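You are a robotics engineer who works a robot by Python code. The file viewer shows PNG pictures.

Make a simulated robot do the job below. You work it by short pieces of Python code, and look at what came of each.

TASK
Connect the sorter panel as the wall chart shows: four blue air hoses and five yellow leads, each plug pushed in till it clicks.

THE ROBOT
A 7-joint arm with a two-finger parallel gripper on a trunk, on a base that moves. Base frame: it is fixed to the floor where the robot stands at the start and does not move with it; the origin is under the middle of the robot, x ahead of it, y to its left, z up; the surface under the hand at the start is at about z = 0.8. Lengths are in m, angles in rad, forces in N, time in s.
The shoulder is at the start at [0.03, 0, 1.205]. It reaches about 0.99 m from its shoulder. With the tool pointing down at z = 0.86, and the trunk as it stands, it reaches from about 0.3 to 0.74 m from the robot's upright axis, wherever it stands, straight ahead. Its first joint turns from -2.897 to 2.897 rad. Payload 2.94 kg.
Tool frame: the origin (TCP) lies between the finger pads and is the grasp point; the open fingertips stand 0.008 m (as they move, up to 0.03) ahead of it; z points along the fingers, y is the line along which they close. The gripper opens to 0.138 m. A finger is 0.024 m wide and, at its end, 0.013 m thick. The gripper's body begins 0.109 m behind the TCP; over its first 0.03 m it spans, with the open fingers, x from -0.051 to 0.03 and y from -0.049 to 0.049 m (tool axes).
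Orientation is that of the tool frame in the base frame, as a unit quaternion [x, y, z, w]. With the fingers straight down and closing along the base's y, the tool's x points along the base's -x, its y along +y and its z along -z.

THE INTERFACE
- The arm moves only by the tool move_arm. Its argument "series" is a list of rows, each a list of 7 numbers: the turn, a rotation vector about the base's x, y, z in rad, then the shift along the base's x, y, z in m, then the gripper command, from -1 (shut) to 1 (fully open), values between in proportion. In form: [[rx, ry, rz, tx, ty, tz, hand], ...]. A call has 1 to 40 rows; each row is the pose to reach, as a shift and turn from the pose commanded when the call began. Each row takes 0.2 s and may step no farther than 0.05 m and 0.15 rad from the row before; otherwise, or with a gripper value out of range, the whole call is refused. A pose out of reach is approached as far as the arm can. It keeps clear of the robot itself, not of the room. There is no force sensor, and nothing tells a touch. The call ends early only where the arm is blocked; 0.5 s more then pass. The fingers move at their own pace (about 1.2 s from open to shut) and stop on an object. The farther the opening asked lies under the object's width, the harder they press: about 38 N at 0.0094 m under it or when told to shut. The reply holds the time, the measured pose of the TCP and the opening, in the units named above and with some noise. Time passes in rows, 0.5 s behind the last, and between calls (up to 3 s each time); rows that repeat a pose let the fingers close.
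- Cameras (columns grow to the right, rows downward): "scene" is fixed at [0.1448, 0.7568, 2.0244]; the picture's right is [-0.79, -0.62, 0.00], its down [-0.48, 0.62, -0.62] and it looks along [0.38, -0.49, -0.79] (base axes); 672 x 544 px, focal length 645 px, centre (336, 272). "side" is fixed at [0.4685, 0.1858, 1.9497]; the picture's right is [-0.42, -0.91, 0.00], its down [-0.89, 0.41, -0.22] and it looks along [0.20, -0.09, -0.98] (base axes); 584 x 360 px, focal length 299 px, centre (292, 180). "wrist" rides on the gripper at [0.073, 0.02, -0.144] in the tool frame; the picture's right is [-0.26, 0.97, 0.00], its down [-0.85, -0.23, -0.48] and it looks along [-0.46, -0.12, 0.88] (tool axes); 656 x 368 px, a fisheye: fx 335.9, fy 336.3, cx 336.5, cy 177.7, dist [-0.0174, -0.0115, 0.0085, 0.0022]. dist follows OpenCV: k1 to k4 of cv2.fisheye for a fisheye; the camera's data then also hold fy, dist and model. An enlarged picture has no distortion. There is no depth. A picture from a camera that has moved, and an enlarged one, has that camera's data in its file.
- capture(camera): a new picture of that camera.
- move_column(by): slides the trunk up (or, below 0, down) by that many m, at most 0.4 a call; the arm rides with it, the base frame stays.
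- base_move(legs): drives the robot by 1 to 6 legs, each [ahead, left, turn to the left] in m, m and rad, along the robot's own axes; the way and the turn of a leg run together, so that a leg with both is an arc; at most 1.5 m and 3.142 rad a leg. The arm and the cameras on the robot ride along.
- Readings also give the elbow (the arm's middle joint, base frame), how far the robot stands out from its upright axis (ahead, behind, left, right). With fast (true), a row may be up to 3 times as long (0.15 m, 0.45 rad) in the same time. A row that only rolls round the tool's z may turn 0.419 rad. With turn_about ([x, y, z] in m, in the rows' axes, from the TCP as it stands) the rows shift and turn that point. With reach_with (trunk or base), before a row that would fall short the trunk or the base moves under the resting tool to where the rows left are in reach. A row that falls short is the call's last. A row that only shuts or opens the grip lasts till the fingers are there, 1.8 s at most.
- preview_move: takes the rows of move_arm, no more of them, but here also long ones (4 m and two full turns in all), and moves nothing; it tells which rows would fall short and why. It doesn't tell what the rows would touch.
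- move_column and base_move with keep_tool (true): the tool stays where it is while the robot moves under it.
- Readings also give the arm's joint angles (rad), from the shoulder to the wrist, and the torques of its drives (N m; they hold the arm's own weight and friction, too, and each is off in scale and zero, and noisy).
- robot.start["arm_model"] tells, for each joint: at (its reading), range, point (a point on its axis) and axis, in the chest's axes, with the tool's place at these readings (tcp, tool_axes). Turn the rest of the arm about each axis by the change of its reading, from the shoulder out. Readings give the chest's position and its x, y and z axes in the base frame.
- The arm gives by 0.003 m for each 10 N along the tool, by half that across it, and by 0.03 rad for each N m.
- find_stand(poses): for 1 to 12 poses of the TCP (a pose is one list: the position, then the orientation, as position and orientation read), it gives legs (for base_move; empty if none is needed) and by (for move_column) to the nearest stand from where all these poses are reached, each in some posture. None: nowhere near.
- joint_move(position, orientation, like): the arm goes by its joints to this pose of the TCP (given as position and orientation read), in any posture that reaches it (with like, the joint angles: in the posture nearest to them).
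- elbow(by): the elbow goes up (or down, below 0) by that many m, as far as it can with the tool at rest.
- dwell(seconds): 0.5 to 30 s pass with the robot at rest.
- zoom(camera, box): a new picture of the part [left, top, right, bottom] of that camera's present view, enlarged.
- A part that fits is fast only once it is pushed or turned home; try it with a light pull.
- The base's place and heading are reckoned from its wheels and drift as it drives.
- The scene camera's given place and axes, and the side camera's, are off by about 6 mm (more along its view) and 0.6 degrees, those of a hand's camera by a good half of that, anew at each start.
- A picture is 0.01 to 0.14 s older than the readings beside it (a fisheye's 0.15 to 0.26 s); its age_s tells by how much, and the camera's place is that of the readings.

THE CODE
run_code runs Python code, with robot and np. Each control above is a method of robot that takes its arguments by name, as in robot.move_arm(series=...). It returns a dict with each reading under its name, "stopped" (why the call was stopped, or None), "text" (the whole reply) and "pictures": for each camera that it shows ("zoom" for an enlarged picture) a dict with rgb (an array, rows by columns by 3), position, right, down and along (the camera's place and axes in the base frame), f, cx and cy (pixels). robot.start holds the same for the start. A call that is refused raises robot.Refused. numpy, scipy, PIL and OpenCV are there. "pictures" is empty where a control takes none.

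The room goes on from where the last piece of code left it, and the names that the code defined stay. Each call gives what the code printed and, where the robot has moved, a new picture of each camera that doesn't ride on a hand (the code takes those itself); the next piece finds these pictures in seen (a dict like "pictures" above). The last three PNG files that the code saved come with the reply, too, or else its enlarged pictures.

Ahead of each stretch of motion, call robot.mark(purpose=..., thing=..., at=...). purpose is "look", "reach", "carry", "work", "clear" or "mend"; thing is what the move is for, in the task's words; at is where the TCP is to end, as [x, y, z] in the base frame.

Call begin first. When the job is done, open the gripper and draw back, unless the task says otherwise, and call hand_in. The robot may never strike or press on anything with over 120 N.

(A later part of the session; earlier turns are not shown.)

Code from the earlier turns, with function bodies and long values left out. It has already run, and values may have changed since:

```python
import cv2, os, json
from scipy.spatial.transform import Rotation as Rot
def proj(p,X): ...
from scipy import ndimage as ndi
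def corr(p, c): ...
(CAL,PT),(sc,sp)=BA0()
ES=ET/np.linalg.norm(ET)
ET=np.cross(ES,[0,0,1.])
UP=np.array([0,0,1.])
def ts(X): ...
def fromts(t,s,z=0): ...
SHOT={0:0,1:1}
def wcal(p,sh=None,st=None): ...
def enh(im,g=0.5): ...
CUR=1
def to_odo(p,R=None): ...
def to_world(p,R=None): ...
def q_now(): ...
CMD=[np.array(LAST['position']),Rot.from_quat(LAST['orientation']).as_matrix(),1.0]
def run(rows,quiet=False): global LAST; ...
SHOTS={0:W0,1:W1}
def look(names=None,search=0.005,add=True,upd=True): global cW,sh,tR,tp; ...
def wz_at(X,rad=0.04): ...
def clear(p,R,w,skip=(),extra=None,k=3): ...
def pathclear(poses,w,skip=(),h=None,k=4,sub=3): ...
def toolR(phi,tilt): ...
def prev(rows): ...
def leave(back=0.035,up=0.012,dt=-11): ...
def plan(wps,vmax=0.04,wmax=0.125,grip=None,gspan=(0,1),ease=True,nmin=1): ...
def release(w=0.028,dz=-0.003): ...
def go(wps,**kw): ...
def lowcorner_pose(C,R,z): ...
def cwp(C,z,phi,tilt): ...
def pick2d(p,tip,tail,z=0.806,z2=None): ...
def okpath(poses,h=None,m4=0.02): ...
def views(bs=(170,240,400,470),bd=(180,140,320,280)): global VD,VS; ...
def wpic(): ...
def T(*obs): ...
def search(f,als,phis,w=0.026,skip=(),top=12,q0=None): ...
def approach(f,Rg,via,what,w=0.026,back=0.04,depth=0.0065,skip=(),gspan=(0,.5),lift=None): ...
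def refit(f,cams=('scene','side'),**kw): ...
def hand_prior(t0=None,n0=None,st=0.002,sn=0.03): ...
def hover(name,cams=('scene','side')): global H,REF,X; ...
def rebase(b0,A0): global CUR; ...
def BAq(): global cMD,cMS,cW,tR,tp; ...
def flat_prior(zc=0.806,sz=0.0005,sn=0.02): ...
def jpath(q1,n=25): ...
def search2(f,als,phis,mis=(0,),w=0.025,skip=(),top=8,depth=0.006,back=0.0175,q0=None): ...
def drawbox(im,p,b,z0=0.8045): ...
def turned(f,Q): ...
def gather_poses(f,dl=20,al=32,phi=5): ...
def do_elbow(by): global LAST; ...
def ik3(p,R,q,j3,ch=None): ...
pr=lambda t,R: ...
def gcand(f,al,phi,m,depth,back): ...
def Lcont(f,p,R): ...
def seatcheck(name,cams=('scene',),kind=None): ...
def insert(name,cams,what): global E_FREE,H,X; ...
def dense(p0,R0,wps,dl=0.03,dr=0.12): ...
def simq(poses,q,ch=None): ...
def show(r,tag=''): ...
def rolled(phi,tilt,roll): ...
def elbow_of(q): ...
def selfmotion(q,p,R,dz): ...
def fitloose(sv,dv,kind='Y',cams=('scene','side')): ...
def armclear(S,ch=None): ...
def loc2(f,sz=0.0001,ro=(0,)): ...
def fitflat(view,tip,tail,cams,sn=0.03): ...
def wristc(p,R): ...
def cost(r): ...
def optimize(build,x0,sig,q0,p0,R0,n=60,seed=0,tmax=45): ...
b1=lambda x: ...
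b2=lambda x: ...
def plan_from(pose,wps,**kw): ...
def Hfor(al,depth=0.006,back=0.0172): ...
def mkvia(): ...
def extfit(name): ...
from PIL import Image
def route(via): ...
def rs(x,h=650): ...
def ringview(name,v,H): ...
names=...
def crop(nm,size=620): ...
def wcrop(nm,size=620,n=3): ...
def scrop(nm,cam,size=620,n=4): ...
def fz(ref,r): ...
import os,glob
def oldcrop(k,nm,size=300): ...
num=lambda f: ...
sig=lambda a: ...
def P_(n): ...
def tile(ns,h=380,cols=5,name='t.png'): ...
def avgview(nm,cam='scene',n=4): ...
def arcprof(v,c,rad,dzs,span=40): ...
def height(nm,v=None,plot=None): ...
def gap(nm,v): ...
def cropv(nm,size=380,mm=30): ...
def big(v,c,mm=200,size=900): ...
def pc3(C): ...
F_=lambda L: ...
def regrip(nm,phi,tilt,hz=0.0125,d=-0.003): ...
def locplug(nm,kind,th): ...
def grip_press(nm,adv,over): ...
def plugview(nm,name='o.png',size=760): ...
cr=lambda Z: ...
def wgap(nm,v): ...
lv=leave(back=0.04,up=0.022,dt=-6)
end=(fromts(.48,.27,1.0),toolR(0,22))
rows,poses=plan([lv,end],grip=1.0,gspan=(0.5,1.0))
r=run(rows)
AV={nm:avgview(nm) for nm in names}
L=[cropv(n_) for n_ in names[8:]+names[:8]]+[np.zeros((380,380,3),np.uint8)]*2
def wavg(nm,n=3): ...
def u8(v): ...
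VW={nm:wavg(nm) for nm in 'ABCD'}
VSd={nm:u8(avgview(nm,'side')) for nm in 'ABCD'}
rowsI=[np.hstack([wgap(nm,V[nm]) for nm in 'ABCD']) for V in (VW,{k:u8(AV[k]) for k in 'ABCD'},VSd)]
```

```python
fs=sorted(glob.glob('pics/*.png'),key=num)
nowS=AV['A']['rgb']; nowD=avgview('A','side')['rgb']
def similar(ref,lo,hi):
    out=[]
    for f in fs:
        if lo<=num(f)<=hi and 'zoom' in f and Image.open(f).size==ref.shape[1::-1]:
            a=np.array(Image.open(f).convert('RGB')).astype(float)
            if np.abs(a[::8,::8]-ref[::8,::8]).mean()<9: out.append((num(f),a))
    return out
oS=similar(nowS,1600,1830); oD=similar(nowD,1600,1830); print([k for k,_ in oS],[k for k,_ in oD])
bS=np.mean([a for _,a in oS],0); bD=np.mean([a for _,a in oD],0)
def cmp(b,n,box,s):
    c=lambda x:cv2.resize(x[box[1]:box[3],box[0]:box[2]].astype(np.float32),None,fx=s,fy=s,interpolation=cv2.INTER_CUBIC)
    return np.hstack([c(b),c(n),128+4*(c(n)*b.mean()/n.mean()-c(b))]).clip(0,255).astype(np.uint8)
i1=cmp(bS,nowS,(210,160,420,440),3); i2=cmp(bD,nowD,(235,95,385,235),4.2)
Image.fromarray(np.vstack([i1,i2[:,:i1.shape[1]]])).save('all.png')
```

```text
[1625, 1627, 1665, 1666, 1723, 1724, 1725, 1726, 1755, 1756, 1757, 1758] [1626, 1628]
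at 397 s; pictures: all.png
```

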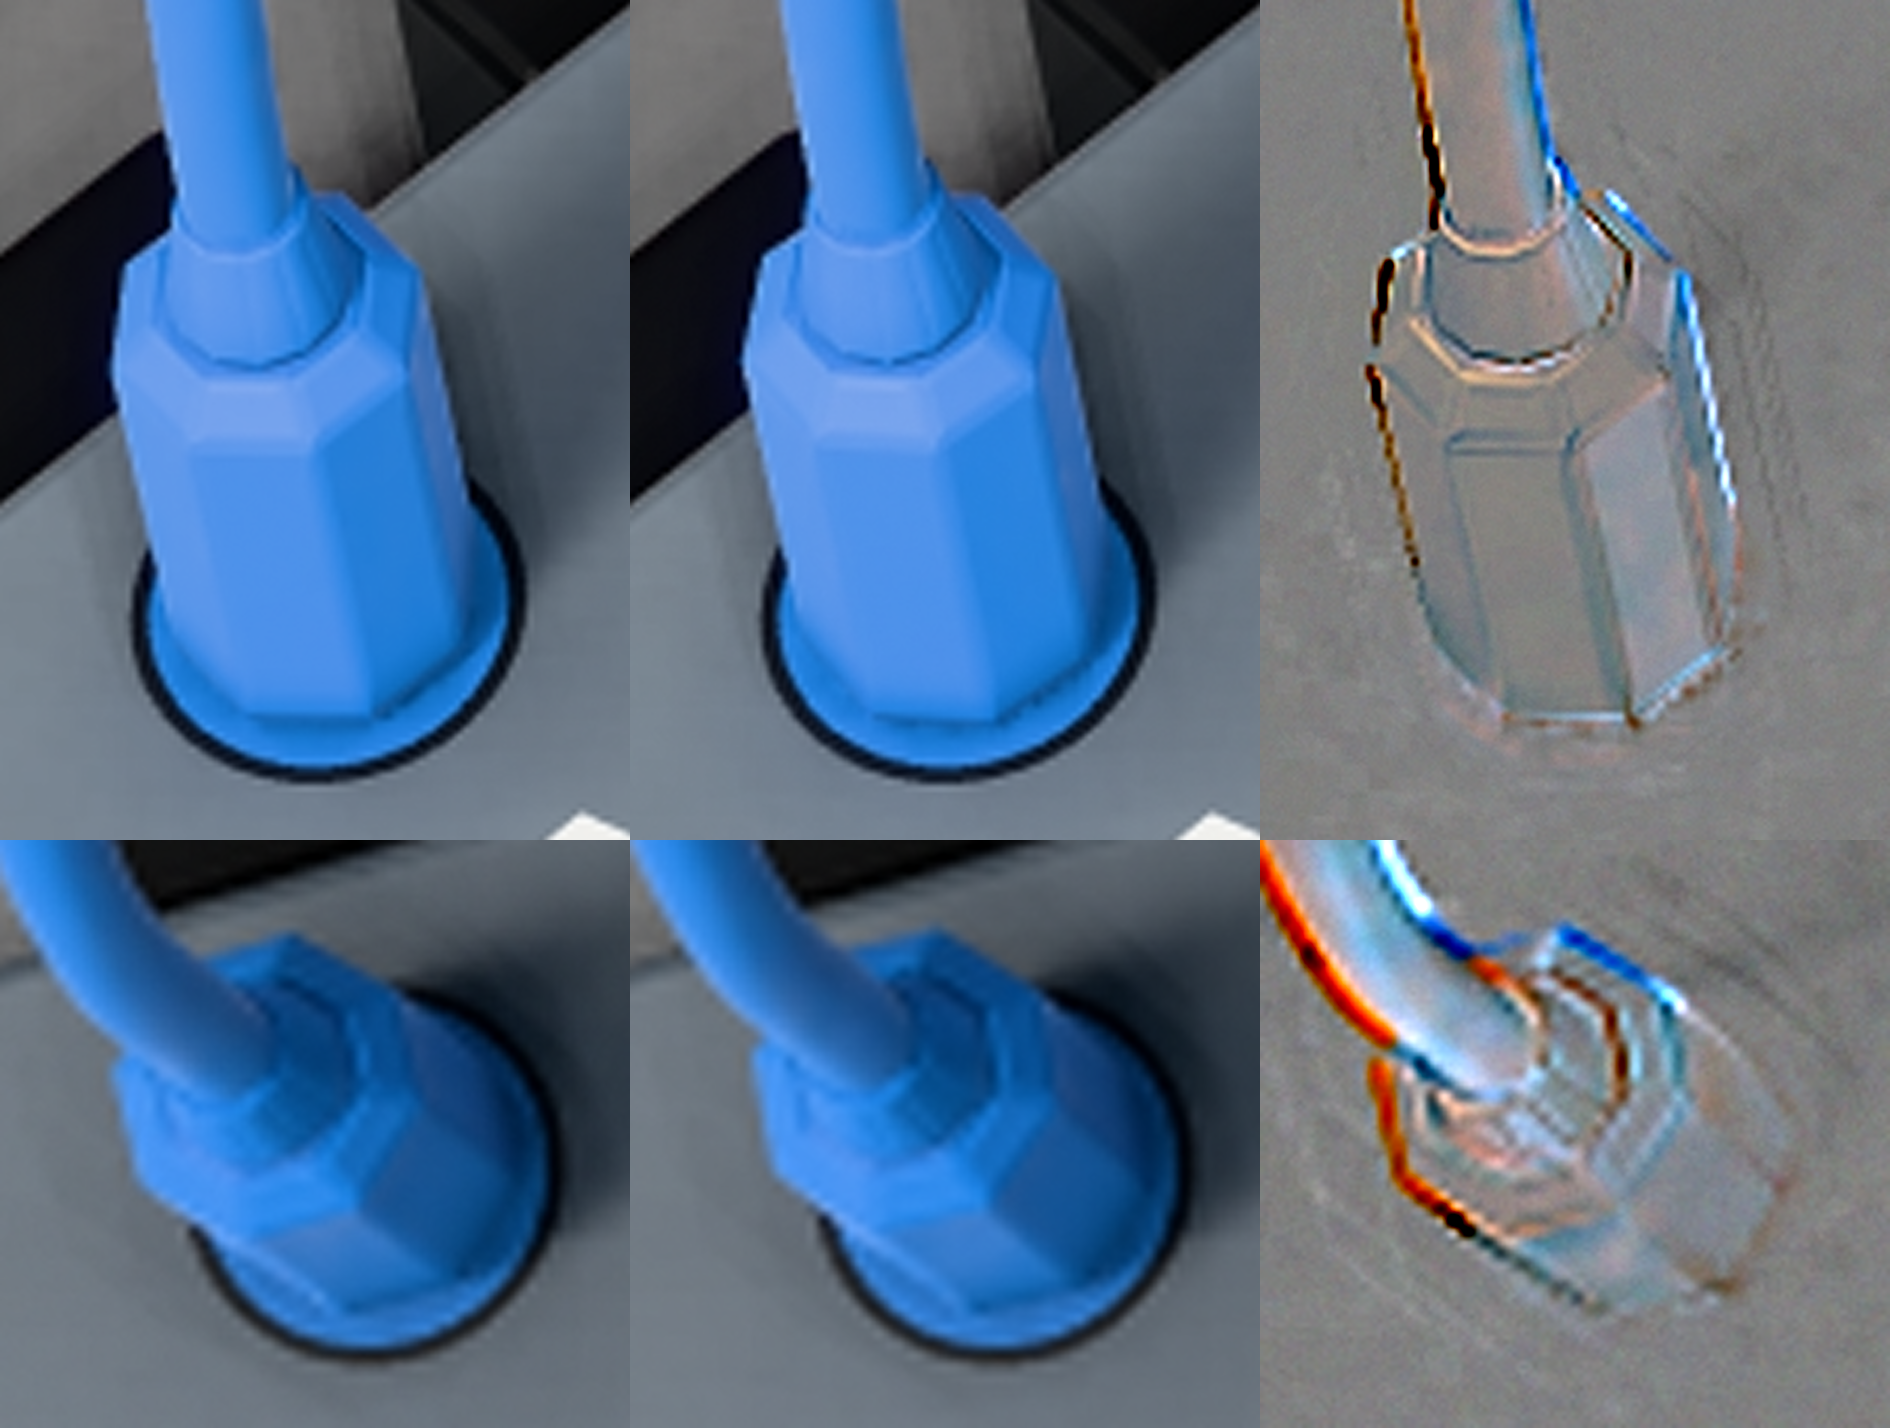

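```python
from scipy.optimize import minimize
vS=AV['A']; vD=avgview('A','side')
def surfpts(zs,rads,cam,span):
    d=cam['position']-PT['A']; a0=np.arctan2(d[1],d[0]); a=a0+np.radians(np.linspace(-span,span,50))
    return np.array([PT['A']+[r_*np.cos(x),r_*np.sin(x),z] for z in zs for r_ in rads for x in a])
def hp(x): x=x.astype(np.float32); return cv2.GaussianBlur(x,(0,0),0.8)-cv2.GaussianBlur(x,(0,0),5)
IM=[(vS,hp(bS),hp(nowS)),(vD,hp(bD),hp(nowD))]
def smp(I,uv): return np.stack([ndi.map_coordinates(I[...,c],[uv[:,1],uv[:,0]],order=1) for c in range(3)],1)
def cost(x,sets):
    c=0
    for (v,b,n),P in zip(IM,sets):
        O=PT['A']+0.013*UP*0; Q=(P-O)@Rot.from_rotvec(np.array(x[3:6])*0.02).as_matrix().T+O+np.array(x[:3])*1e-3
        p,q=smp(b,proj(v,P)),smp(n,proj(v,Q)); p-=p.mean(0); q-=q.mean(0); c+=1-(p*q).sum()/np.sqrt((p*p).sum()*(q*q).sum())
    return c
def body(cam):
    return np.r_[surfpts(np.arange(0.030,0.0335,0.0003),[0.0052],cam,80),surfpts([0.031],np.arange(0.0052,0.0066,0.0003),cam,80),surfpts(np.arange(0.0265,0.0295,0.0003),[0.008],cam,95),surfpts([0.028],np.arange(0.0075,0.0095,0.0003),cam,150),surfpts(np.arange(0.0,0.003,0.0003),[0.008],cam,70),surfpts([0.001],np.arange(0.0074,0.0092,0.0003),cam,70),surfpts(np.arange(0.008,0.026,0.003),[0.008,0.0085,0.009],cam,100)]
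sets=[body(vS),body(vD)]
for z0 in (0,-0.5,-1.0):
    r_=minimize(cost,[0,-0.3,z0,0,0,0],args=(sets,),method='Powell'); x=r_.x; print('shift t,s',ts(x[:3]).round(2),'z',x[2].round(2),'rot deg',np.degrees(x[3:]*0.02).round(2),'cost',round(r_.fun,4))
for z0 in (0.3,0,-0.3,-0.6,-0.9,-1.2):
    r_=minimize(lambda y:cost([y[0],y[1],z0,*y[2:]],sets),[0,-0.3,0,0,0],method='Powell'); print(z0,round(r_.fun,4),ts(np.r_[r_.x[:2],0]).round(2))
```

```text
shift t,s [-0.02 -0.07] z -0.24 rot deg [ 0.47  0.35 -2.38] cost 0.0687
shift t,s [-0.02 -0.07] z -0.24 rot deg [ 0.47  0.35 -2.37] cost 0.0687
shift t,s [-0.02 -0.07] z -0.24 rot deg [ 0.47  0.35 -2.38] cost 0.0687
0.3 0.1052 [-0.18  0.02]
0 0.076 [-0.09 -0.03]
-0.3 0.0691 [-0.01 -0.08]
-0.6 0.0853 [ 0.09 -0.14]
-0.9 0.124 [ 0.19 -0.2 ]
-1.2 0.182 [ 0.3  -0.26]
at 397 s; pictures: 2024_zoom.png, 2025_zoom.png, 2026_zoom.png
```

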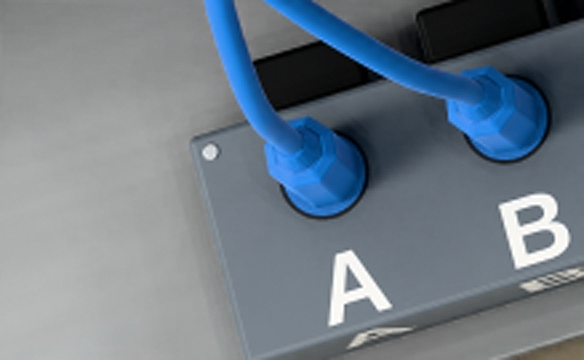

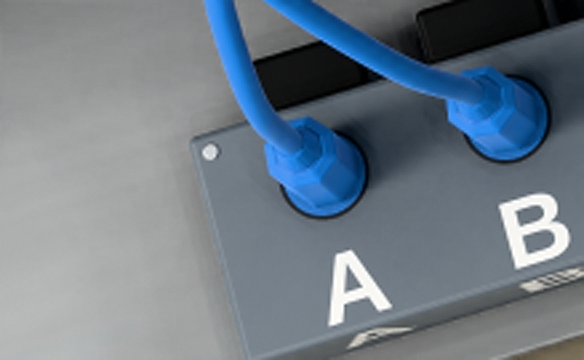

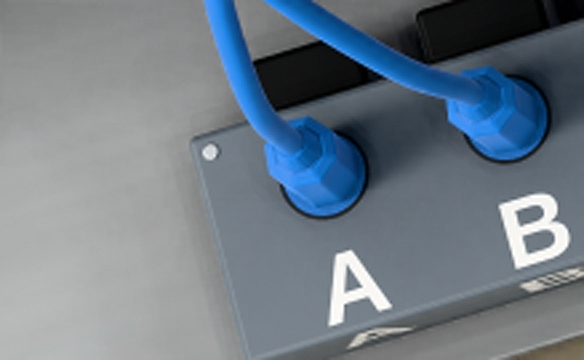

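```python
import io,contextlib
def wq(nm,v):
    b=io.StringIO()
    with contextlib.redirect_stdout(b): im=wgap(nm,v)
    return b.getvalue().strip(),im
def pin(k,nm,size=300):
    st=SHOT.get(k) if k in SHOT else (SHOT[max([j for j in SHOT if j<=k])] if k<=max(SHOT) else CUR)
    c=wcal(SHOTS[k],st=st); X_=PT[nm]+0.004*UP; d=X_-c['position']; dist=np.linalg.norm(d); u=proj(c,X_)
    if dist>0.3 or d@c['along']<0 or not(25<u[0]<630 and 25<u[1]<290): return None
    z=d/dist; dn=-UP-z*(-UP@z); dn/=np.linalg.norm(dn); rt=np.cross(dn,z); g_=(np.arange(size)-size/2)/size*0.05
    uv=proj(c,X_+g_[None,:,None]*rt+g_[:,None,None]*dn).astype(np.float32)
    return dict(rgb=cv2.remap(SHOTS[k]['rgb'],uv[...,0],uv[...,1],cv2.INTER_CUBIC),position=c['position'],right=rt,down=dn,along=z,f=size/0.05*dist,cx=size/2,cy=size/2)
L=[]
for k in [17,18,19,26,27,28,29,30,31,32,33,34,48,52,53,54,56,58,68,69,71,152,153,154,155]:
    for nm in 'AB':
        v=pin(k,nm)
        if v is None or (nm=='B' and k<40): continue
        s_,im=wq(nm,v); d=v['position']-PT[nm]; print(k,s_,'from phi',round(np.degrees(np.arctan2(d@ES,-d@ET))))
        if nm=='A': im=cv2.resize(im,(310,310)); cv2.putText(im,str(k),(4,20),0,0.7,(255,0,0),2); L.append(im)
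while len(L)%6: L.append(np.zeros_like(L[0]))
Image.fromarray(np.vstack([np.hstack(L[i:i+6]) for i in range(0,len(L),6)])).save('all.png')
```

```text
17 A elev 27 ring [-0.73 -0.29] 6.6 edge h -0.5 2.9 from phi -35
18 A elev 28 ring [ 0.28 -0.51] 8.8 edge h -0.5 2.1 from phi -35
19 A elev 49 ring [ 0.46 -2.9 ] 38.4 edge h 2.45 1.0 from phi -10
26 A elev 50 ring [0.13 1.67] 45.6 edge h 2.45 1.1 from phi -5
28 A elev 35 ring [-0.  -0.2] 37.4 edge h 2.0 2.7 from phi 117
29 A elev 33 ring [-0.33  1.2 ] 36.0 edge h 1.75 3.6 from phi 118
30 A elev 29 ring [-0.36 -0.41] 33.3 edge h 1.6 4.0 from phi 117
31 A elev 30 ring [0.18 0.73] 32.5 edge h 1.7 4.4 from phi 117
32 A elev 35 ring [0.55 0.07] 30.7 edge h -0.5 3.1 from phi 97
33 A elev 49 ring [0.32 2.24] 48.5 edge h 2.2 1.7 from phi 66
34 A elev 46 ring [0.39 2.26] 61.8 edge h 1.75 3.2 from phi 65
48 A elev 28 ring [ 3.74 -0.86] 36.1 edge h 1.95 7.3 from phi -30
48 B elev 31 ring [ 3.62 -0.25] 51.2 edge h 1.4 4.0 from phi -16
52 A elev 34 ring [ 1.23 -0.39] 36.9 edge h 2.2 3.5 from phi -43
52 B elev 39 ring [ 1.42 -0.28] 51.3 edge h 1.95 2.5 from phi -32
53 A elev 34 ring [ 1.23 -0.39] 36.4 edge h 2.15 3.1 from phi -43
53 B elev 39 ring [ 1.45 -0.29] 51.2 edge h 1.85 2.5 from phi -32
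54 A elev 38 ring [-0.39  0.87] 34.6 edge h 2.45 1.2 from phi -48
54 B elev 42 ring [-0.23  0.54] 35.4 edge h 2.45 1.5 from phi -38
56 A elev 34 ring [ 2.55 -2.97] 29.4 edge h 2.45 1.0 from phi -48
56 B elev 39 ring [ 2.35 -2.7 ] 33.9 edge h 2.45 1.9 from phi -38
58 A elev 32 ring [ 0.97 -2.11] 32.1 edge h 2.45 2.2 from phi -47
58 B elev 36 ring [ 1.09 -2.28] 34.9 edge h 2.45 2.2 from phi -38
68 A elev 42 ring [0.19 1.72] 42.0 edge h 1.7 3.8 from phi 72
68 B elev 36 ring [-0.06  1.01] 17.1 edge h 0.9 2.6 from phi 76
69 A elev 40 ring [-1.38  0.58] 42.5 edge h 1.85 4.1 from phi 71
69 B elev 34 ring [-1.75 -0.17] 16.3 edge h -0.5 3.6 from phi 75
71 A elev 38 ring [-0.03  3.16] 39.4 edge h 1.55 5.0 from phi 72
71 B elev 31 ring [-0.34  2.35] 14.9 edge h -0.5 2.5 from phi 76
152 A elev 32 ring [-0.47  0.6 ] 33.3 edge h -0.5 3.7 from phi 13
152 B elev 30 ring [-0.94  0.36] 24.8 edge h -0.5 3.9 from phi 25
153 A elev 29 ring [0.43 0.17] 17.1 edge h -0.5 3.4 from phi 13
153 B elev 27 ring [0.28 0.22] 14.0 edge h 2.45 3.0 from phi 26
154 A elev 29 ring [0.02 1.14] 17.1 edge h -0.5 2.4 from phi 13
154 B elev 27 ring [-0.01  1.18] 14.3 edge h 2.45 3.2 from phi 26
155 A elev 29 ring [-0.17  0.46] 16.1 edge h -0.5 3.4 from phi 13
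155 B elev 27 ring [-0.14  0.44] 15.5 edge h 2.1 3.3 from phi 26
at 397 s; pictures: all.png
```

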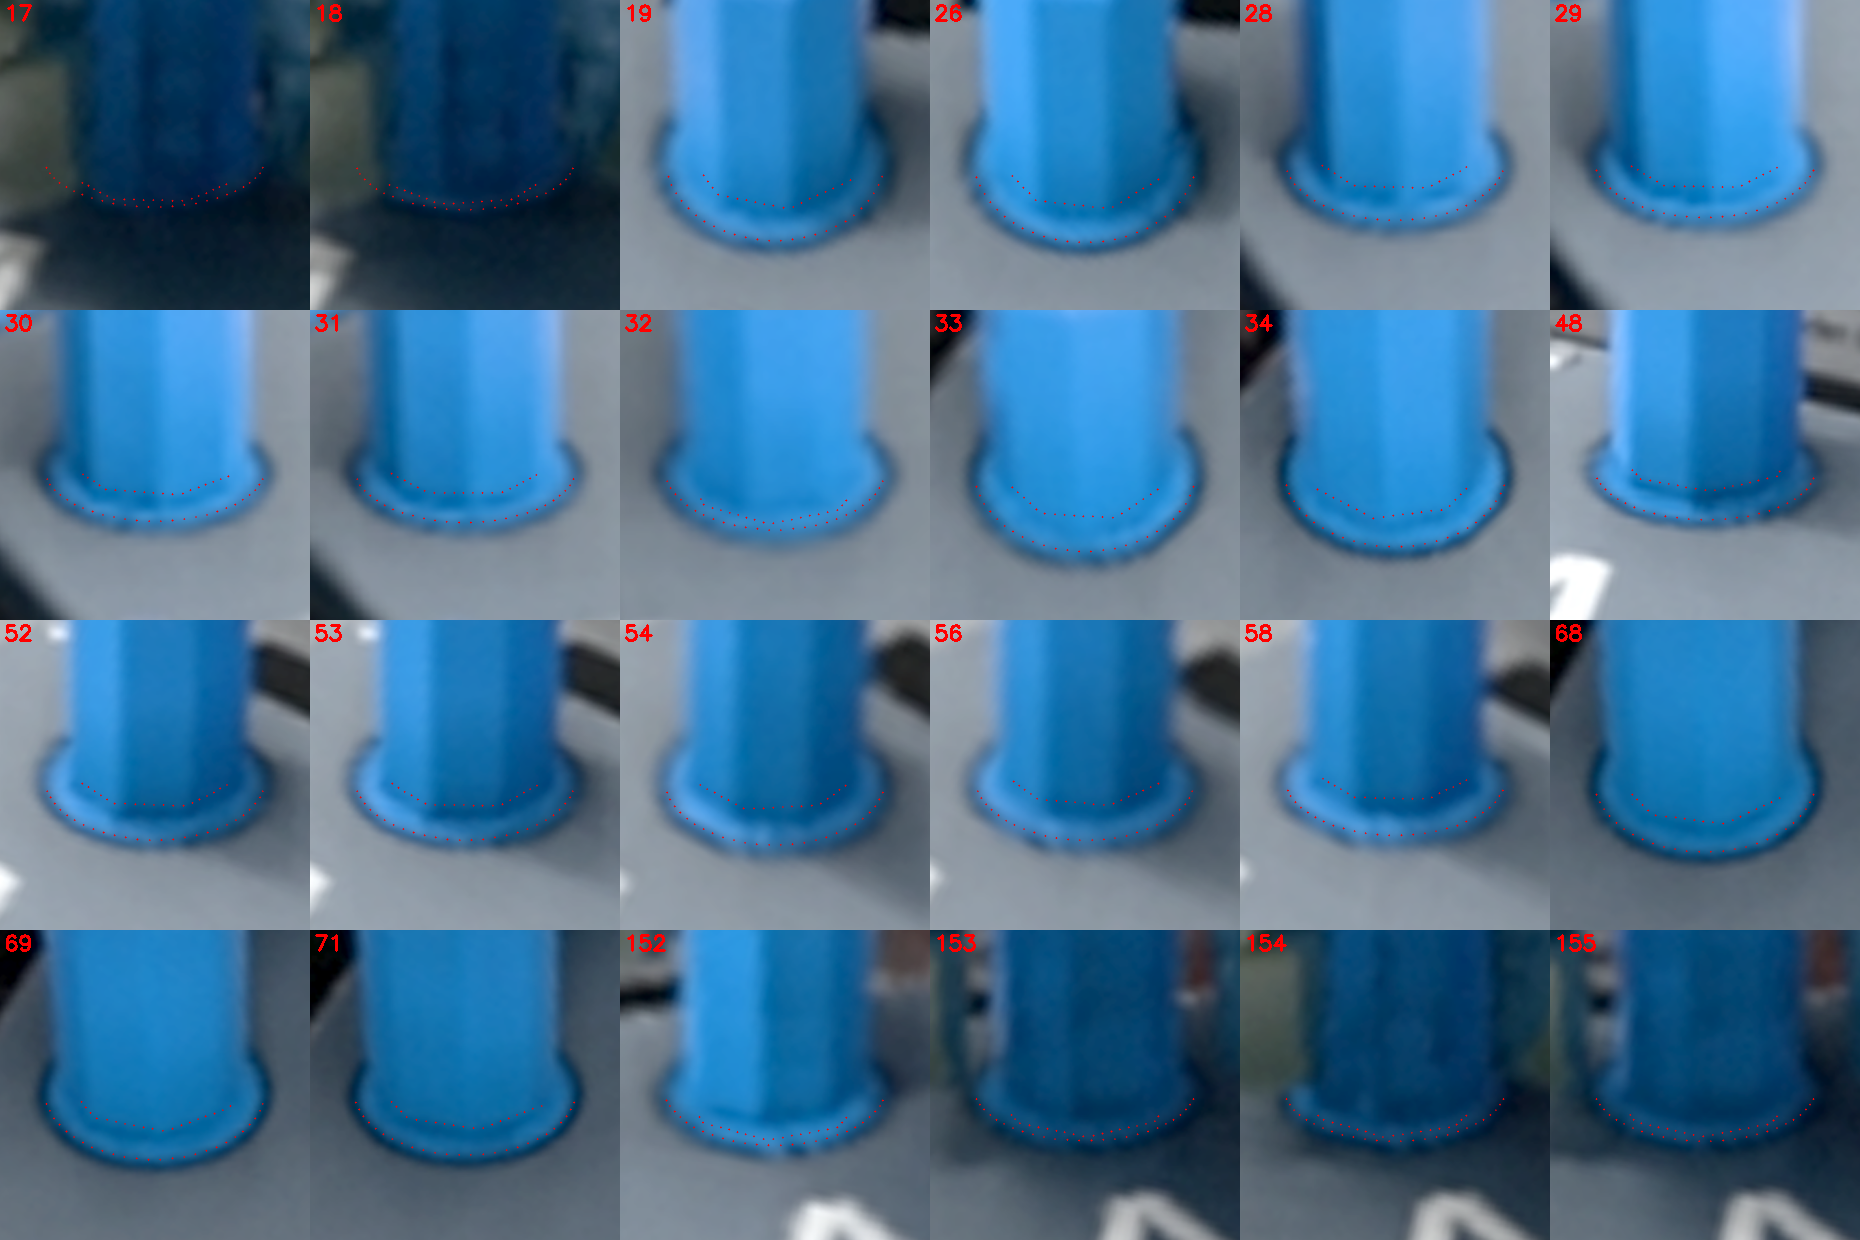

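```python
ref=robot.zoom(camera='scene',box=[150,270,350,432])['pictures']['zoom']; ref=corr(ref,CAL['scene']); sift=cv2.SIFT_create(); gr=lambda a:cv2.cvtColor(a.astype(np.uint8),cv2.COLOR_RGB2GRAY)
k0,d0=sift.detectAndCompute(gr(ref['rgb']),None); bf=cv2.BFMatcher(); uA=proj(ref,PT['A']+0.012*UP); HIST=[]
for f in fs:
    if not(330<=num(f)<=1625 and 'zoom' in f) or Image.open(f).size!=(672,544): continue
    a=np.array(Image.open(f).convert('RGB')); k1,d1=sift.detectAndCompute(gr(a),None)
    if d1 is None or len(k1)<10: continue
    m=[x for x,y in bf.knnMatch(d1,d0,k=2) if x.distance<0.7*y.distance]
    if len(m)<12: continue
    M_,inl=cv2.estimateAffinePartial2D(np.float32([k1[x.queryIdx].pt for x in m]),np.float32([k0[x.trainIdx].pt for x in m]),ransacReprojThreshold=1.0)
    if M_ is None or inl.sum()<12: continue
    u=np.linalg.solve(M_[:,:2],uA-M_[:,2])
    if 25<u[0]<647 and 35<u[1]<510: HIST.append((num(f),M_,a))
print([(n_,round(3.36/M_[0,0],1)) for n_,M_,a in HIST])
L=[]
for n_,M_,a in HIST+[(9999,np.array([[1.,0,0],[0,1,0]]),ref['rgb'])]:
    s=4.0; M2=np.array([[s,0,105-s*uA[0]],[0,s,160-s*uA[1]]])@np.r_[M_,[[0,0,1]]]; im=cv2.warpAffine(a,M2,(210,320),flags=cv2.INTER_CUBIC); cv2.putText(im,str(n_),(4,20),0,0.7,(255,0,0),2); L.append(im)
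while len(L)%9: L.append(np.zeros_like(L[0]))
Image.fromarray(np.vstack([np.hstack(L[i:i+9]) for i in range(0,len(L),9)])[:1990]).save('all.png')
```

```text
Traceback (most recent call last):
  File "code277", line 11, in <module>
    u=np.linalg.solve(M_[:,:2],uA-M_[:,2])
numpy.linalg.LinAlgError: Singular matrix
at 397 s; pictures: 2027_zoom.png
```

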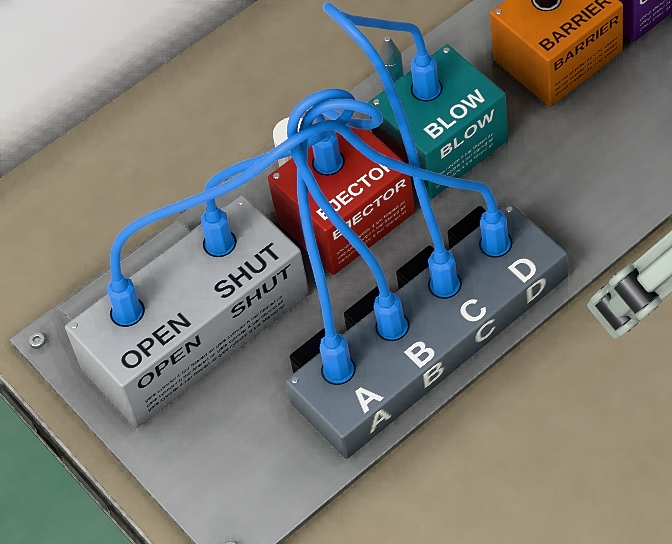

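```python
HIST=[]
for f in fs:
    if not(330<=num(f)<=1625 and 'zoom' in f) or Image.open(f).size!=(672,544): continue
    a=np.array(Image.open(f).convert('RGB')); k1,d1=sift.detectAndCompute(gr(a),None)
    if d1 is None or len(k1)<10: continue
    m=[x for x,y in bf.knnMatch(d1,d0,k=2) if x.distance<0.7*y.distance]
    if len(m)<10: continue
    M_,inl=cv2.estimateAffinePartial2D(np.float32([k1[x.queryIdx].pt for x in m]),np.float32([k0[x.trainIdx].pt for x in m]),ransacReprojThreshold=1.0)
    if M_ is None or inl.sum()<8 or M_[0,0]<0.15 or abs(M_[0,1])>0.02: continue
    u=np.linalg.solve(M_[:,:2],uA-M_[:,2])
    if 25<u[0]<647 and 35<u[1]<510: HIST.append((num(f),M_,a))
print([(n_,round(3.36/M_[0,0],1)) for n_,M_,a in HIST])
L=[]
for n_,M_,a in HIST+[(9999,np.array([[1.,0,0],[0,1,0]]),ref['rgb'])]:
    s=5.5; M2=np.array([[s,0,135-s*uA[0]],[0,s,190-s*uA[1]]])@np.r_[M_,[[0,0,1]]]; im=cv2.warpAffine(a,M2,(270,360),flags=cv2.INTER_CUBIC); cv2.putText(im,str(n_),(4,20),0,0.7,(255,0,0),2); L.append(im)
while len(L)%7: L.append(np.zeros_like(L[0]))
Image.fromarray(np.vstack([np.hstack(L[i:i+7]) for i in range(0,len(L),7)])[:1990]).save('all.png')
```

```text
[(332, np.float64(4.2)), (360, np.float64(3.0)), (425, np.float64(2.4)), (459, np.float64(2.4)), (471, np.float64(3.0)), (514, np.float64(3.2)), (541, np.float64(3.2)), (614, np.float64(2.9)), (647, np.float64(3.9)), (799, np.float64(3.6)), (810, np.float64(2.3)), (815, np.float64(2.3)), (828, np.float64(3.4)), (849, np.float64(3.4)), (890, np.float64(3.4)), (1508, np.float64(2.4))]
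at 397 s; pictures: all.png
```

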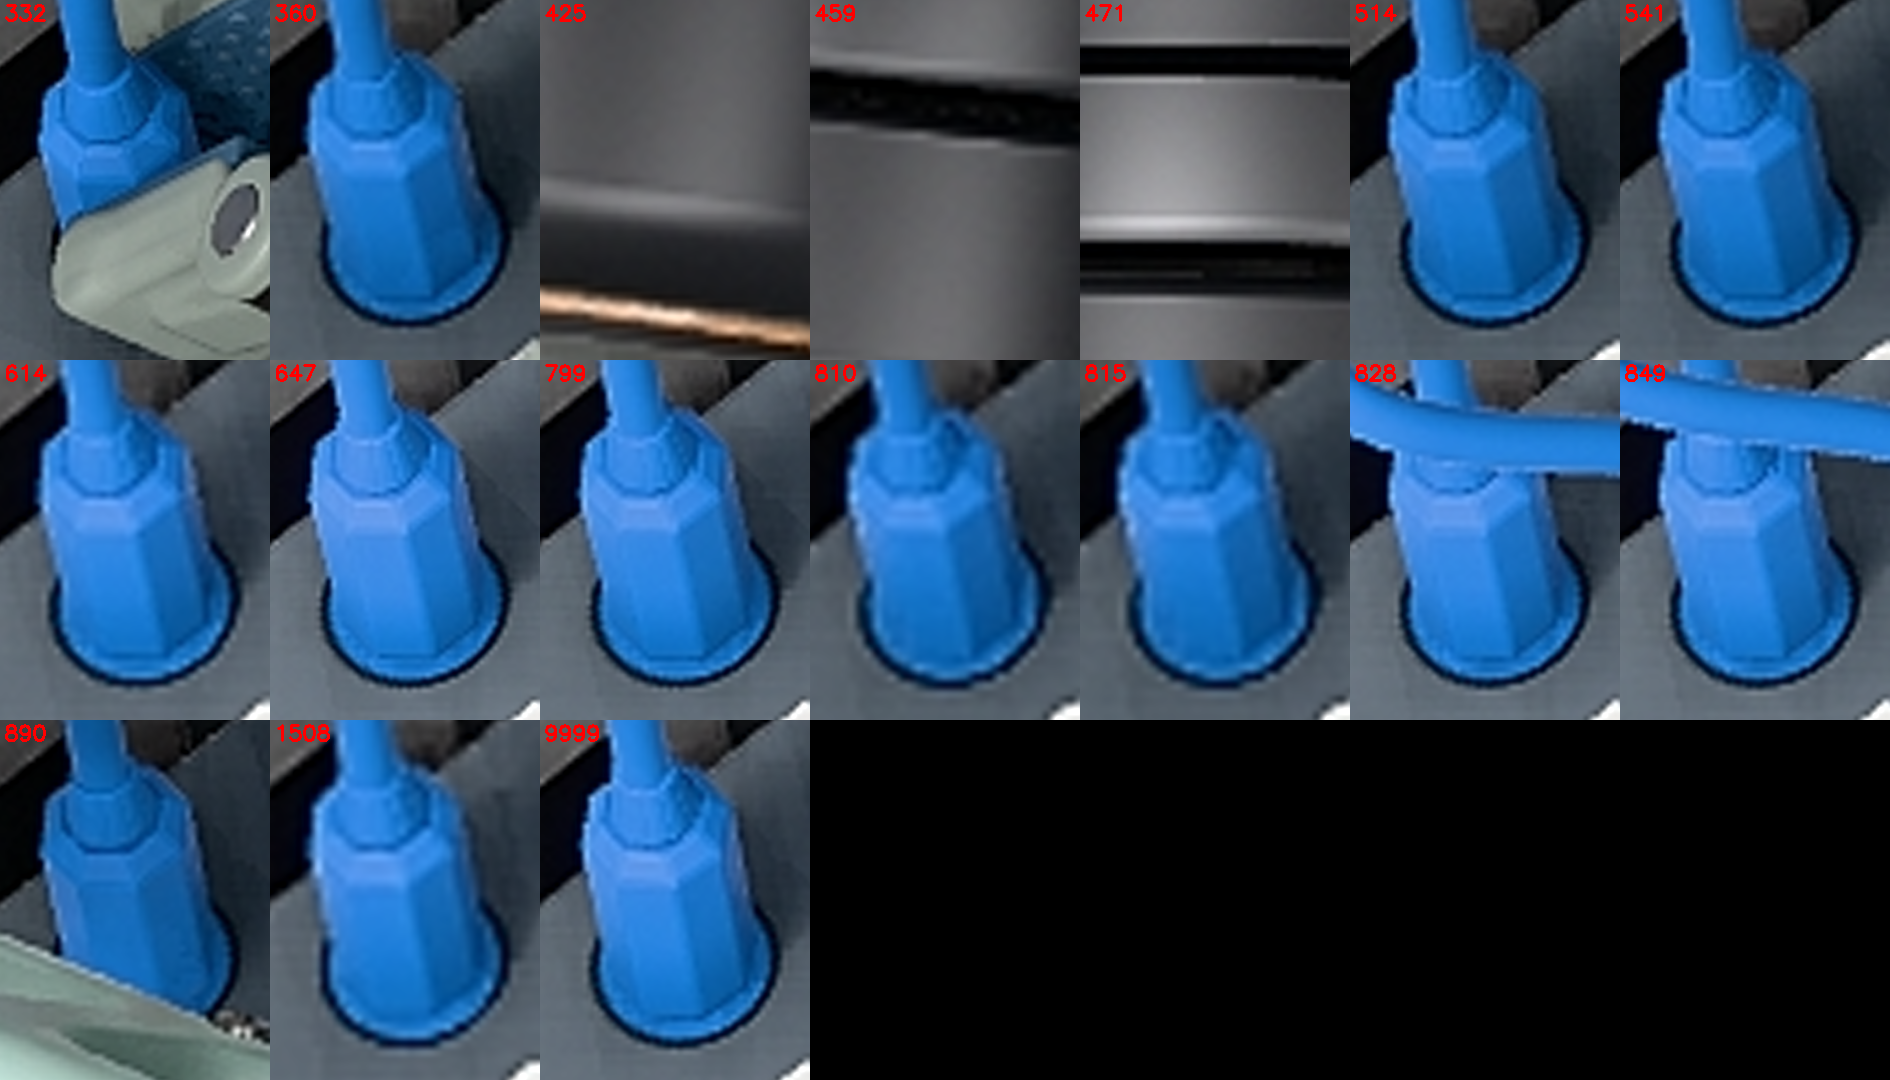

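```python
def circ_fit(v,c0,rad,score,span,rng,step=0.1):
    d=v['position']-c0; d/=np.linalg.norm(d); a0=np.arctan2(d[1],d[0]); e1=np.cross(UP,d); e1/=np.linalg.norm(e1); e2=np.cross(d,e1)
    a=a0+np.radians(np.linspace(-span,span,90)); U=np.c_[np.cos(a),np.sin(a),0*a]
    def f(x,r_=rad): return -score(lambda dr:proj(v,c0+1e-3*(x[0]*e1+x[1]*e2)+(r_+dr)*U))
    x=min((f((i,j)),(i,j)) for i in np.arange(-rng,rng+.01,step) for j in np.arange(-rng,rng+.01,step))[1]
    r_=minimize(f,x,method='Nelder-Mead',options=dict(initial_simplex=np.array([x,np.add(x,(.05,0)),np.add(x,(0,.05))]),xatol=.002)); x=r_.x
    return x,np.array([e1,e2]),-r_.fun,proj(v,c0+1e-3*(x[0]*e1+x[1]*e2)+rad*U)
def collar(nm,Vs):
    blue=names.index(nm)<8; Aq=[];bq=[];ims=[];sc=[]
    for v in Vs:
        I=v['rgb'].astype(np.float32); G=cv2.GaussianBlur(I[...,2] if blue else I.sum(2),(0,0),0.7); Yl=cv2.GaussianBlur(I[...,0]+I[...,1]-2*I[...,2],(0,0),0.7); Gs=cv2.GaussianBlur(I.sum(2),(0,0),0.7)
        S=lambda Im,uv:ndi.map_coordinates(Im,[uv[:,1],uv[:,0]],order=1); tm=lambda x:np.mean(np.sort(x)[15:-15])
        xr,E,s1,u1=circ_fit(v,PT[nm],0.0102 if blue else 0.00955,lambda P:tm(S(G,P(-0.0003))-S(G,P(0.0003))),95,0.9)
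        if blue: xc,E2,s2,u2=circ_fit(v,PT[nm]+0.031*UP,0.00515,lambda P:tm(S(Gs,P(-0.00035))+S(Gs,P(0.00035))-2*S(Gs,P(0))),105,2.0)
        else: xc,E2,s2,u2=circ_fit(v,PT[nm]+0.031*UP,0.00505,lambda P:tm(S(Yl,P(-0.0003))-S(Yl,P(0.0003))),100,2.0)
        Aq.append(E2); bq.append(xc-xr); sc+=[round(s1),round(s2)]
        ppm=v['f']/np.linalg.norm(v['position']-PT[nm])/1000; s=235/(42*ppm); u0=proj(v,PT[nm]+0.014*UP); Mx=np.array([[s,0,117-s*u0[0]],[0,s,117-s*u0[1]]]); im=cv2.warpAffine(enh(I.astype(np.uint8),0.7),Mx,(235,235),flags=cv2.INTER_CUBIC)
        for u in np.r_[u1[::6],u2[::8]]@Mx[:,:2].T+Mx[:,2]: im[int(round(u[1]))%235,int(round(u[0]))%235]=(255,0,0)
        ims.append(im)
    x,res=np.linalg.lstsq(np.vstack(Aq),np.concatenate(bq),rcond=None)[:2]
    print(nm.ljust(8),'collar t,s',ts(x).round(2),'z',x[2].round(2),'lean deg',np.degrees(np.hypot(*x[:2])/40).round(1),'res',np.sqrt(res).round(2),sc); return np.hstack(ims)
AD={nm:avgview(nm,'side',n=6) for nm in names}
L=[collar(nm,(AV[nm],AD[nm])) for nm in names]; print('before the second press:'); L.append(collar('A',(dict(vS,rgb=bS),dict(vD,rgb=bD)))); L.append(np.zeros_like(L[0]))
Image.fromarray(np.vstack([np.hstack(L[i:i+4]) for i in range(0,20,4)])).save('all.png')
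```

```text
A        collar t,s [ 1.75 -0.85] z -0.19 lean deg 2.8 res [0.43] [120, 66, 66, 16]
B        collar t,s [0.78 1.12] z -0.25 lean deg 2.0 res [0.15] [110, 61, 77, 20]
C        collar t,s [0.65 0.07] z -0.25 lean deg 0.9 res [0.52] [112, 61, 82, 13]
D        collar t,s [0.17 0.53] z 0.07 lean deg 0.8 res [0.06] [107, 57, 87, 17]
OPEN     collar t,s [ 0.21 -0.74] z -1.67 lean deg 1.1 res [0.34] [84, 64, 41, 9]
SHUT     collar t,s [ 0.62 -0.51] z -2.41 lean deg 1.2 res [0.32] [79, 53, 44, 21]
EJECTOR  collar t,s [-0.61  0.73] z -0.4 lean deg 1.4 res [0.58] [84, 41, 67, 16]
BLOW     collar t,s [-0.15  0.62] z 0.14 lean deg 0.9 res [0.31] [82, 53, 79, 21]
n1       collar t,s [0.81 0.11] z 0.03 lean deg 1.2 res [0.07] [427, 178, 312, 167]
n2       collar t,s [0.7  0.11] z 0.18 lean deg 1.0 res [0.04] [265, 111, 168, 191]
n3       collar t,s [1.01 0.58] z 0.53 lean deg 1.7 res [0.11] [290, 204, 277, 155]
n4       collar t,s [0.74 0.31] z 0.17 lean deg 1.1 res [0.03] [208, 207, 135, 141]
n5       collar t,s [ 0.52 -0.47] z 0.17 lean deg 1.0 res [0.] [198, 204, 200, 177]
BARRIER  collar t,s [0.44 0.01] z 0.23 lean deg 0.6 res [0.04] [366, 210, 293, 170]
COLOUR   collar t,s [0.54 0.06] z 0.2 lean deg 0.8 res [0.02] [305, 203, 276, 189]
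VACUUM   collar t,s [0.96 0.61] z 0.6 lean deg 1.6 res [0.1] [167, 193, 142, 196]
STOP     collar t,s [0.76 0.4 ] z 0.08 lean deg 1.2 res [0.05] [289, 199, 273, 194]
LAMP     collar t,s [0.3  0.41] z 0.05 lean deg 0.7 res [0.01] [301, 190, 271, 183]
before the second press:
A        collar t,s [ 1.42 -0.38] z 0.48 lean deg 2.1 res [0.27] [121, 62, 66, 18]
at 397 s; pictures: all.png
```

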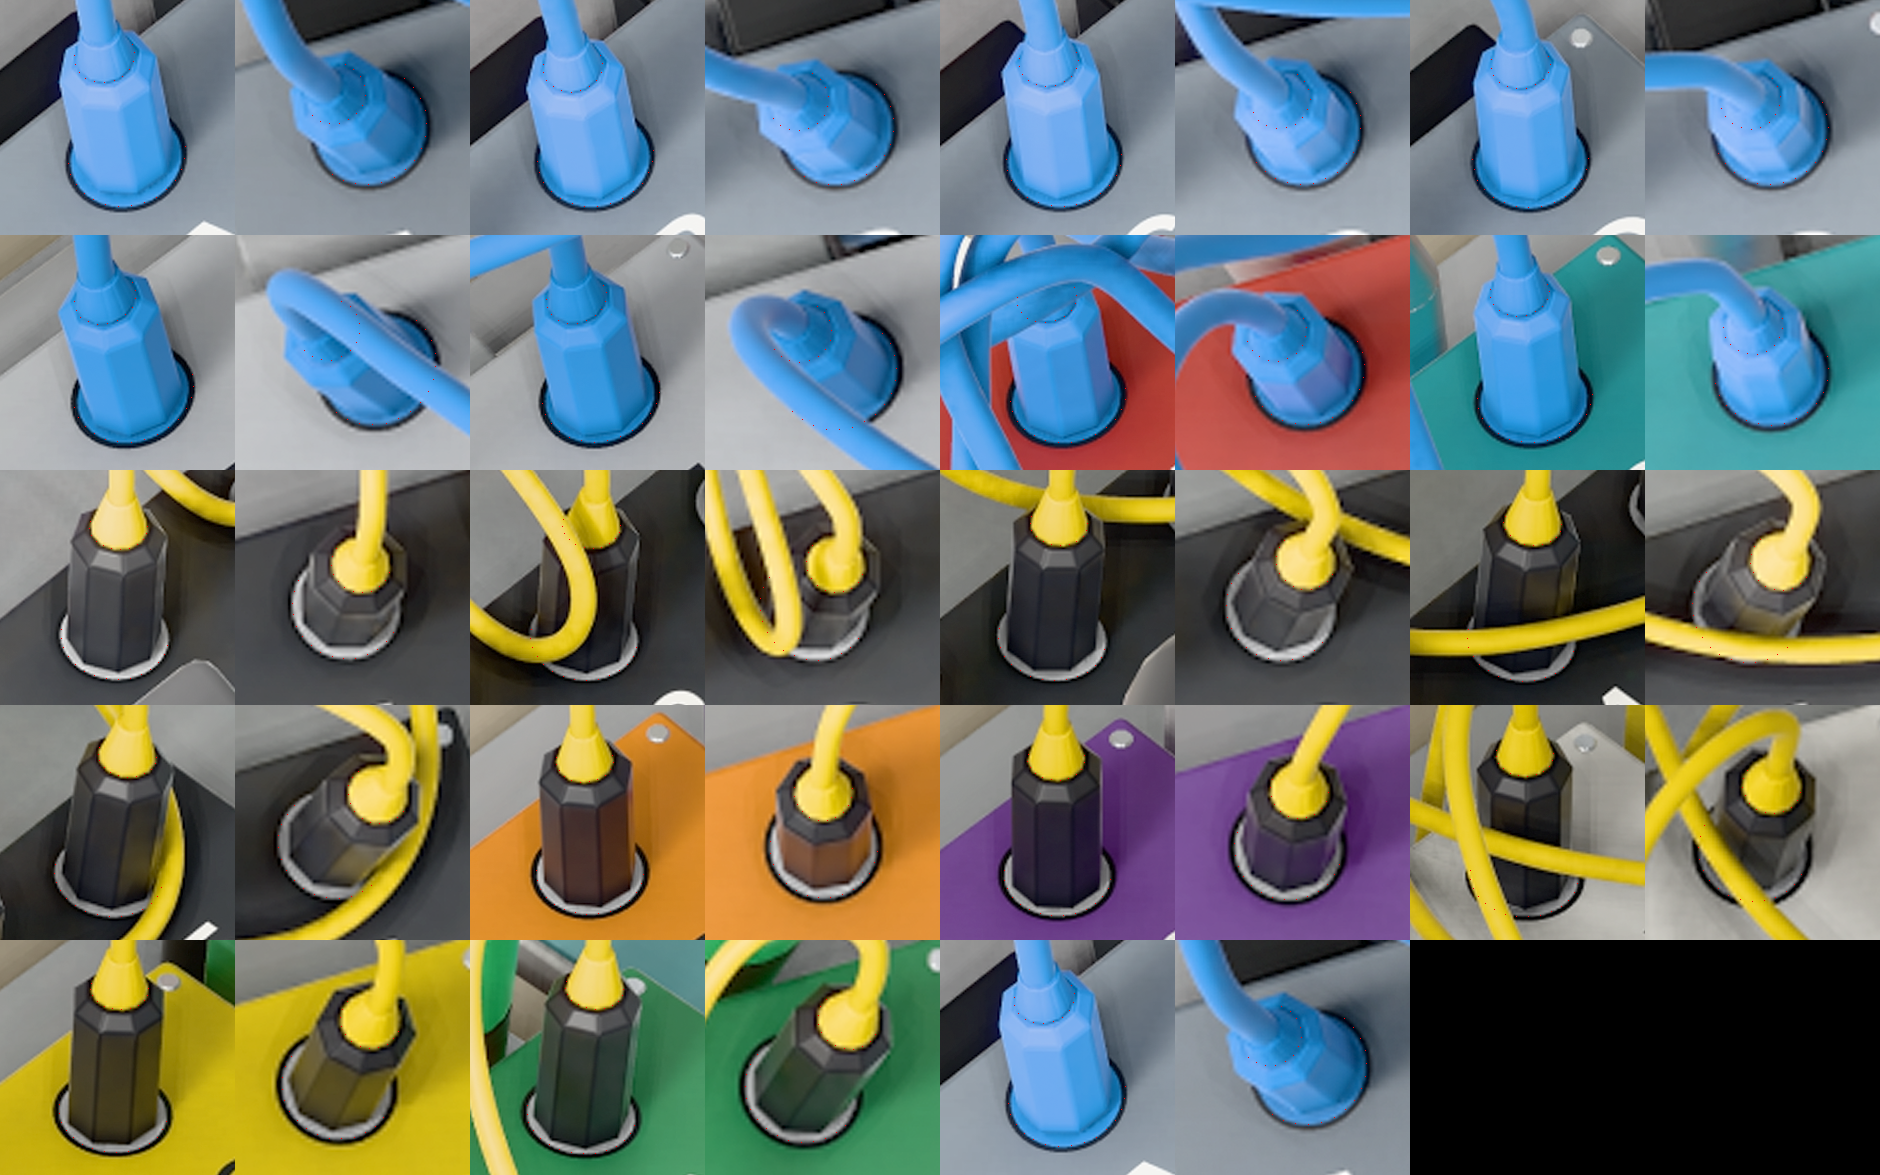

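```python
r=robot.dwell(seconds=15); print(r['t'])
AV2={nm:avgview(nm) for nm in names}; AD2={nm:avgview(nm,'side',n=6) for nm in ('A','B','C','n3','VACUUM','STOP')}
for nm in AD2: collar(nm,(AV2[nm],AD2[nm]))
print([(nm,round(gap(nm,AV2[nm])[0]-height(nm,AV2[nm])[0]+(1.4 if names.index(nm)<8 else -0.2),2)) for nm in names])
a=robot.zoom(camera='scene',box=[150,150,470,420])['pictures']['zoom']['rgb']; b=robot.zoom(camera='side',box=[185,105,405,240])['pictures']['zoom']['rgb']
Image.fromarray(np.hstack([rs(a,680),rs(b,680)])).save('z1.png')
s0=robot.start['pictures']; Image.fromarray(np.hstack([s0['scene']['rgb'],robot.capture(camera='scene')['pictures']['scene']['rgb']])).save('z2.png')
```

```text
411.6
A        collar t,s [ 1.75 -0.85] z -0.2 lean deg 2.8 res [0.43] [120, 66, 66, 16]
B        collar t,s [0.78 1.12] z -0.26 lean deg 2.0 res [0.15] [110, 61, 77, 19]
C        collar t,s [0.63 0.07] z -0.23 lean deg 0.9 res [0.54] [112, 60, 82, 13]
n3       collar t,s [1.01 0.58] z 0.54 lean deg 1.7 res [0.1] [291, 205, 277, 156]
VACUUM   collar t,s [0.95 0.61] z 0.61 lean deg 1.6 res [0.11] [167, 193, 142, 195]
STOP     collar t,s [0.76 0.39] z 0.07 lean deg 1.2 res [0.05] [289, 199, 272, 194]
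[('A', np.float64(1.25)), ('B', np.float64(-0.1)), ('C', np.float64(0.2)), ('D', np.float64(0.15)), ('OPEN', np.float64(-0.35)), ('SHUT', np.float64(-0.25)), ('EJECTOR', np.float64(-0.35)), ('BLOW', np.float64(0.0)), ('n1', np.float64(-0.15)), ('n2', np.float64(-0.05)), ('n3', np.float64(0.1)), ('n4', np.float64(-0.25)), ('n5', np.float64(0.05)), ('BARRIER', np.float64(-0.15)), ('COLOUR', np.float64(-0.3)), ('VACUUM', np.float64(0.3)), ('STOP', np.float64(-0.35)), ('LAMP', np.float64(-0.4))]
at 412 s; pictures: scene, side, z1.png, z2.png
```

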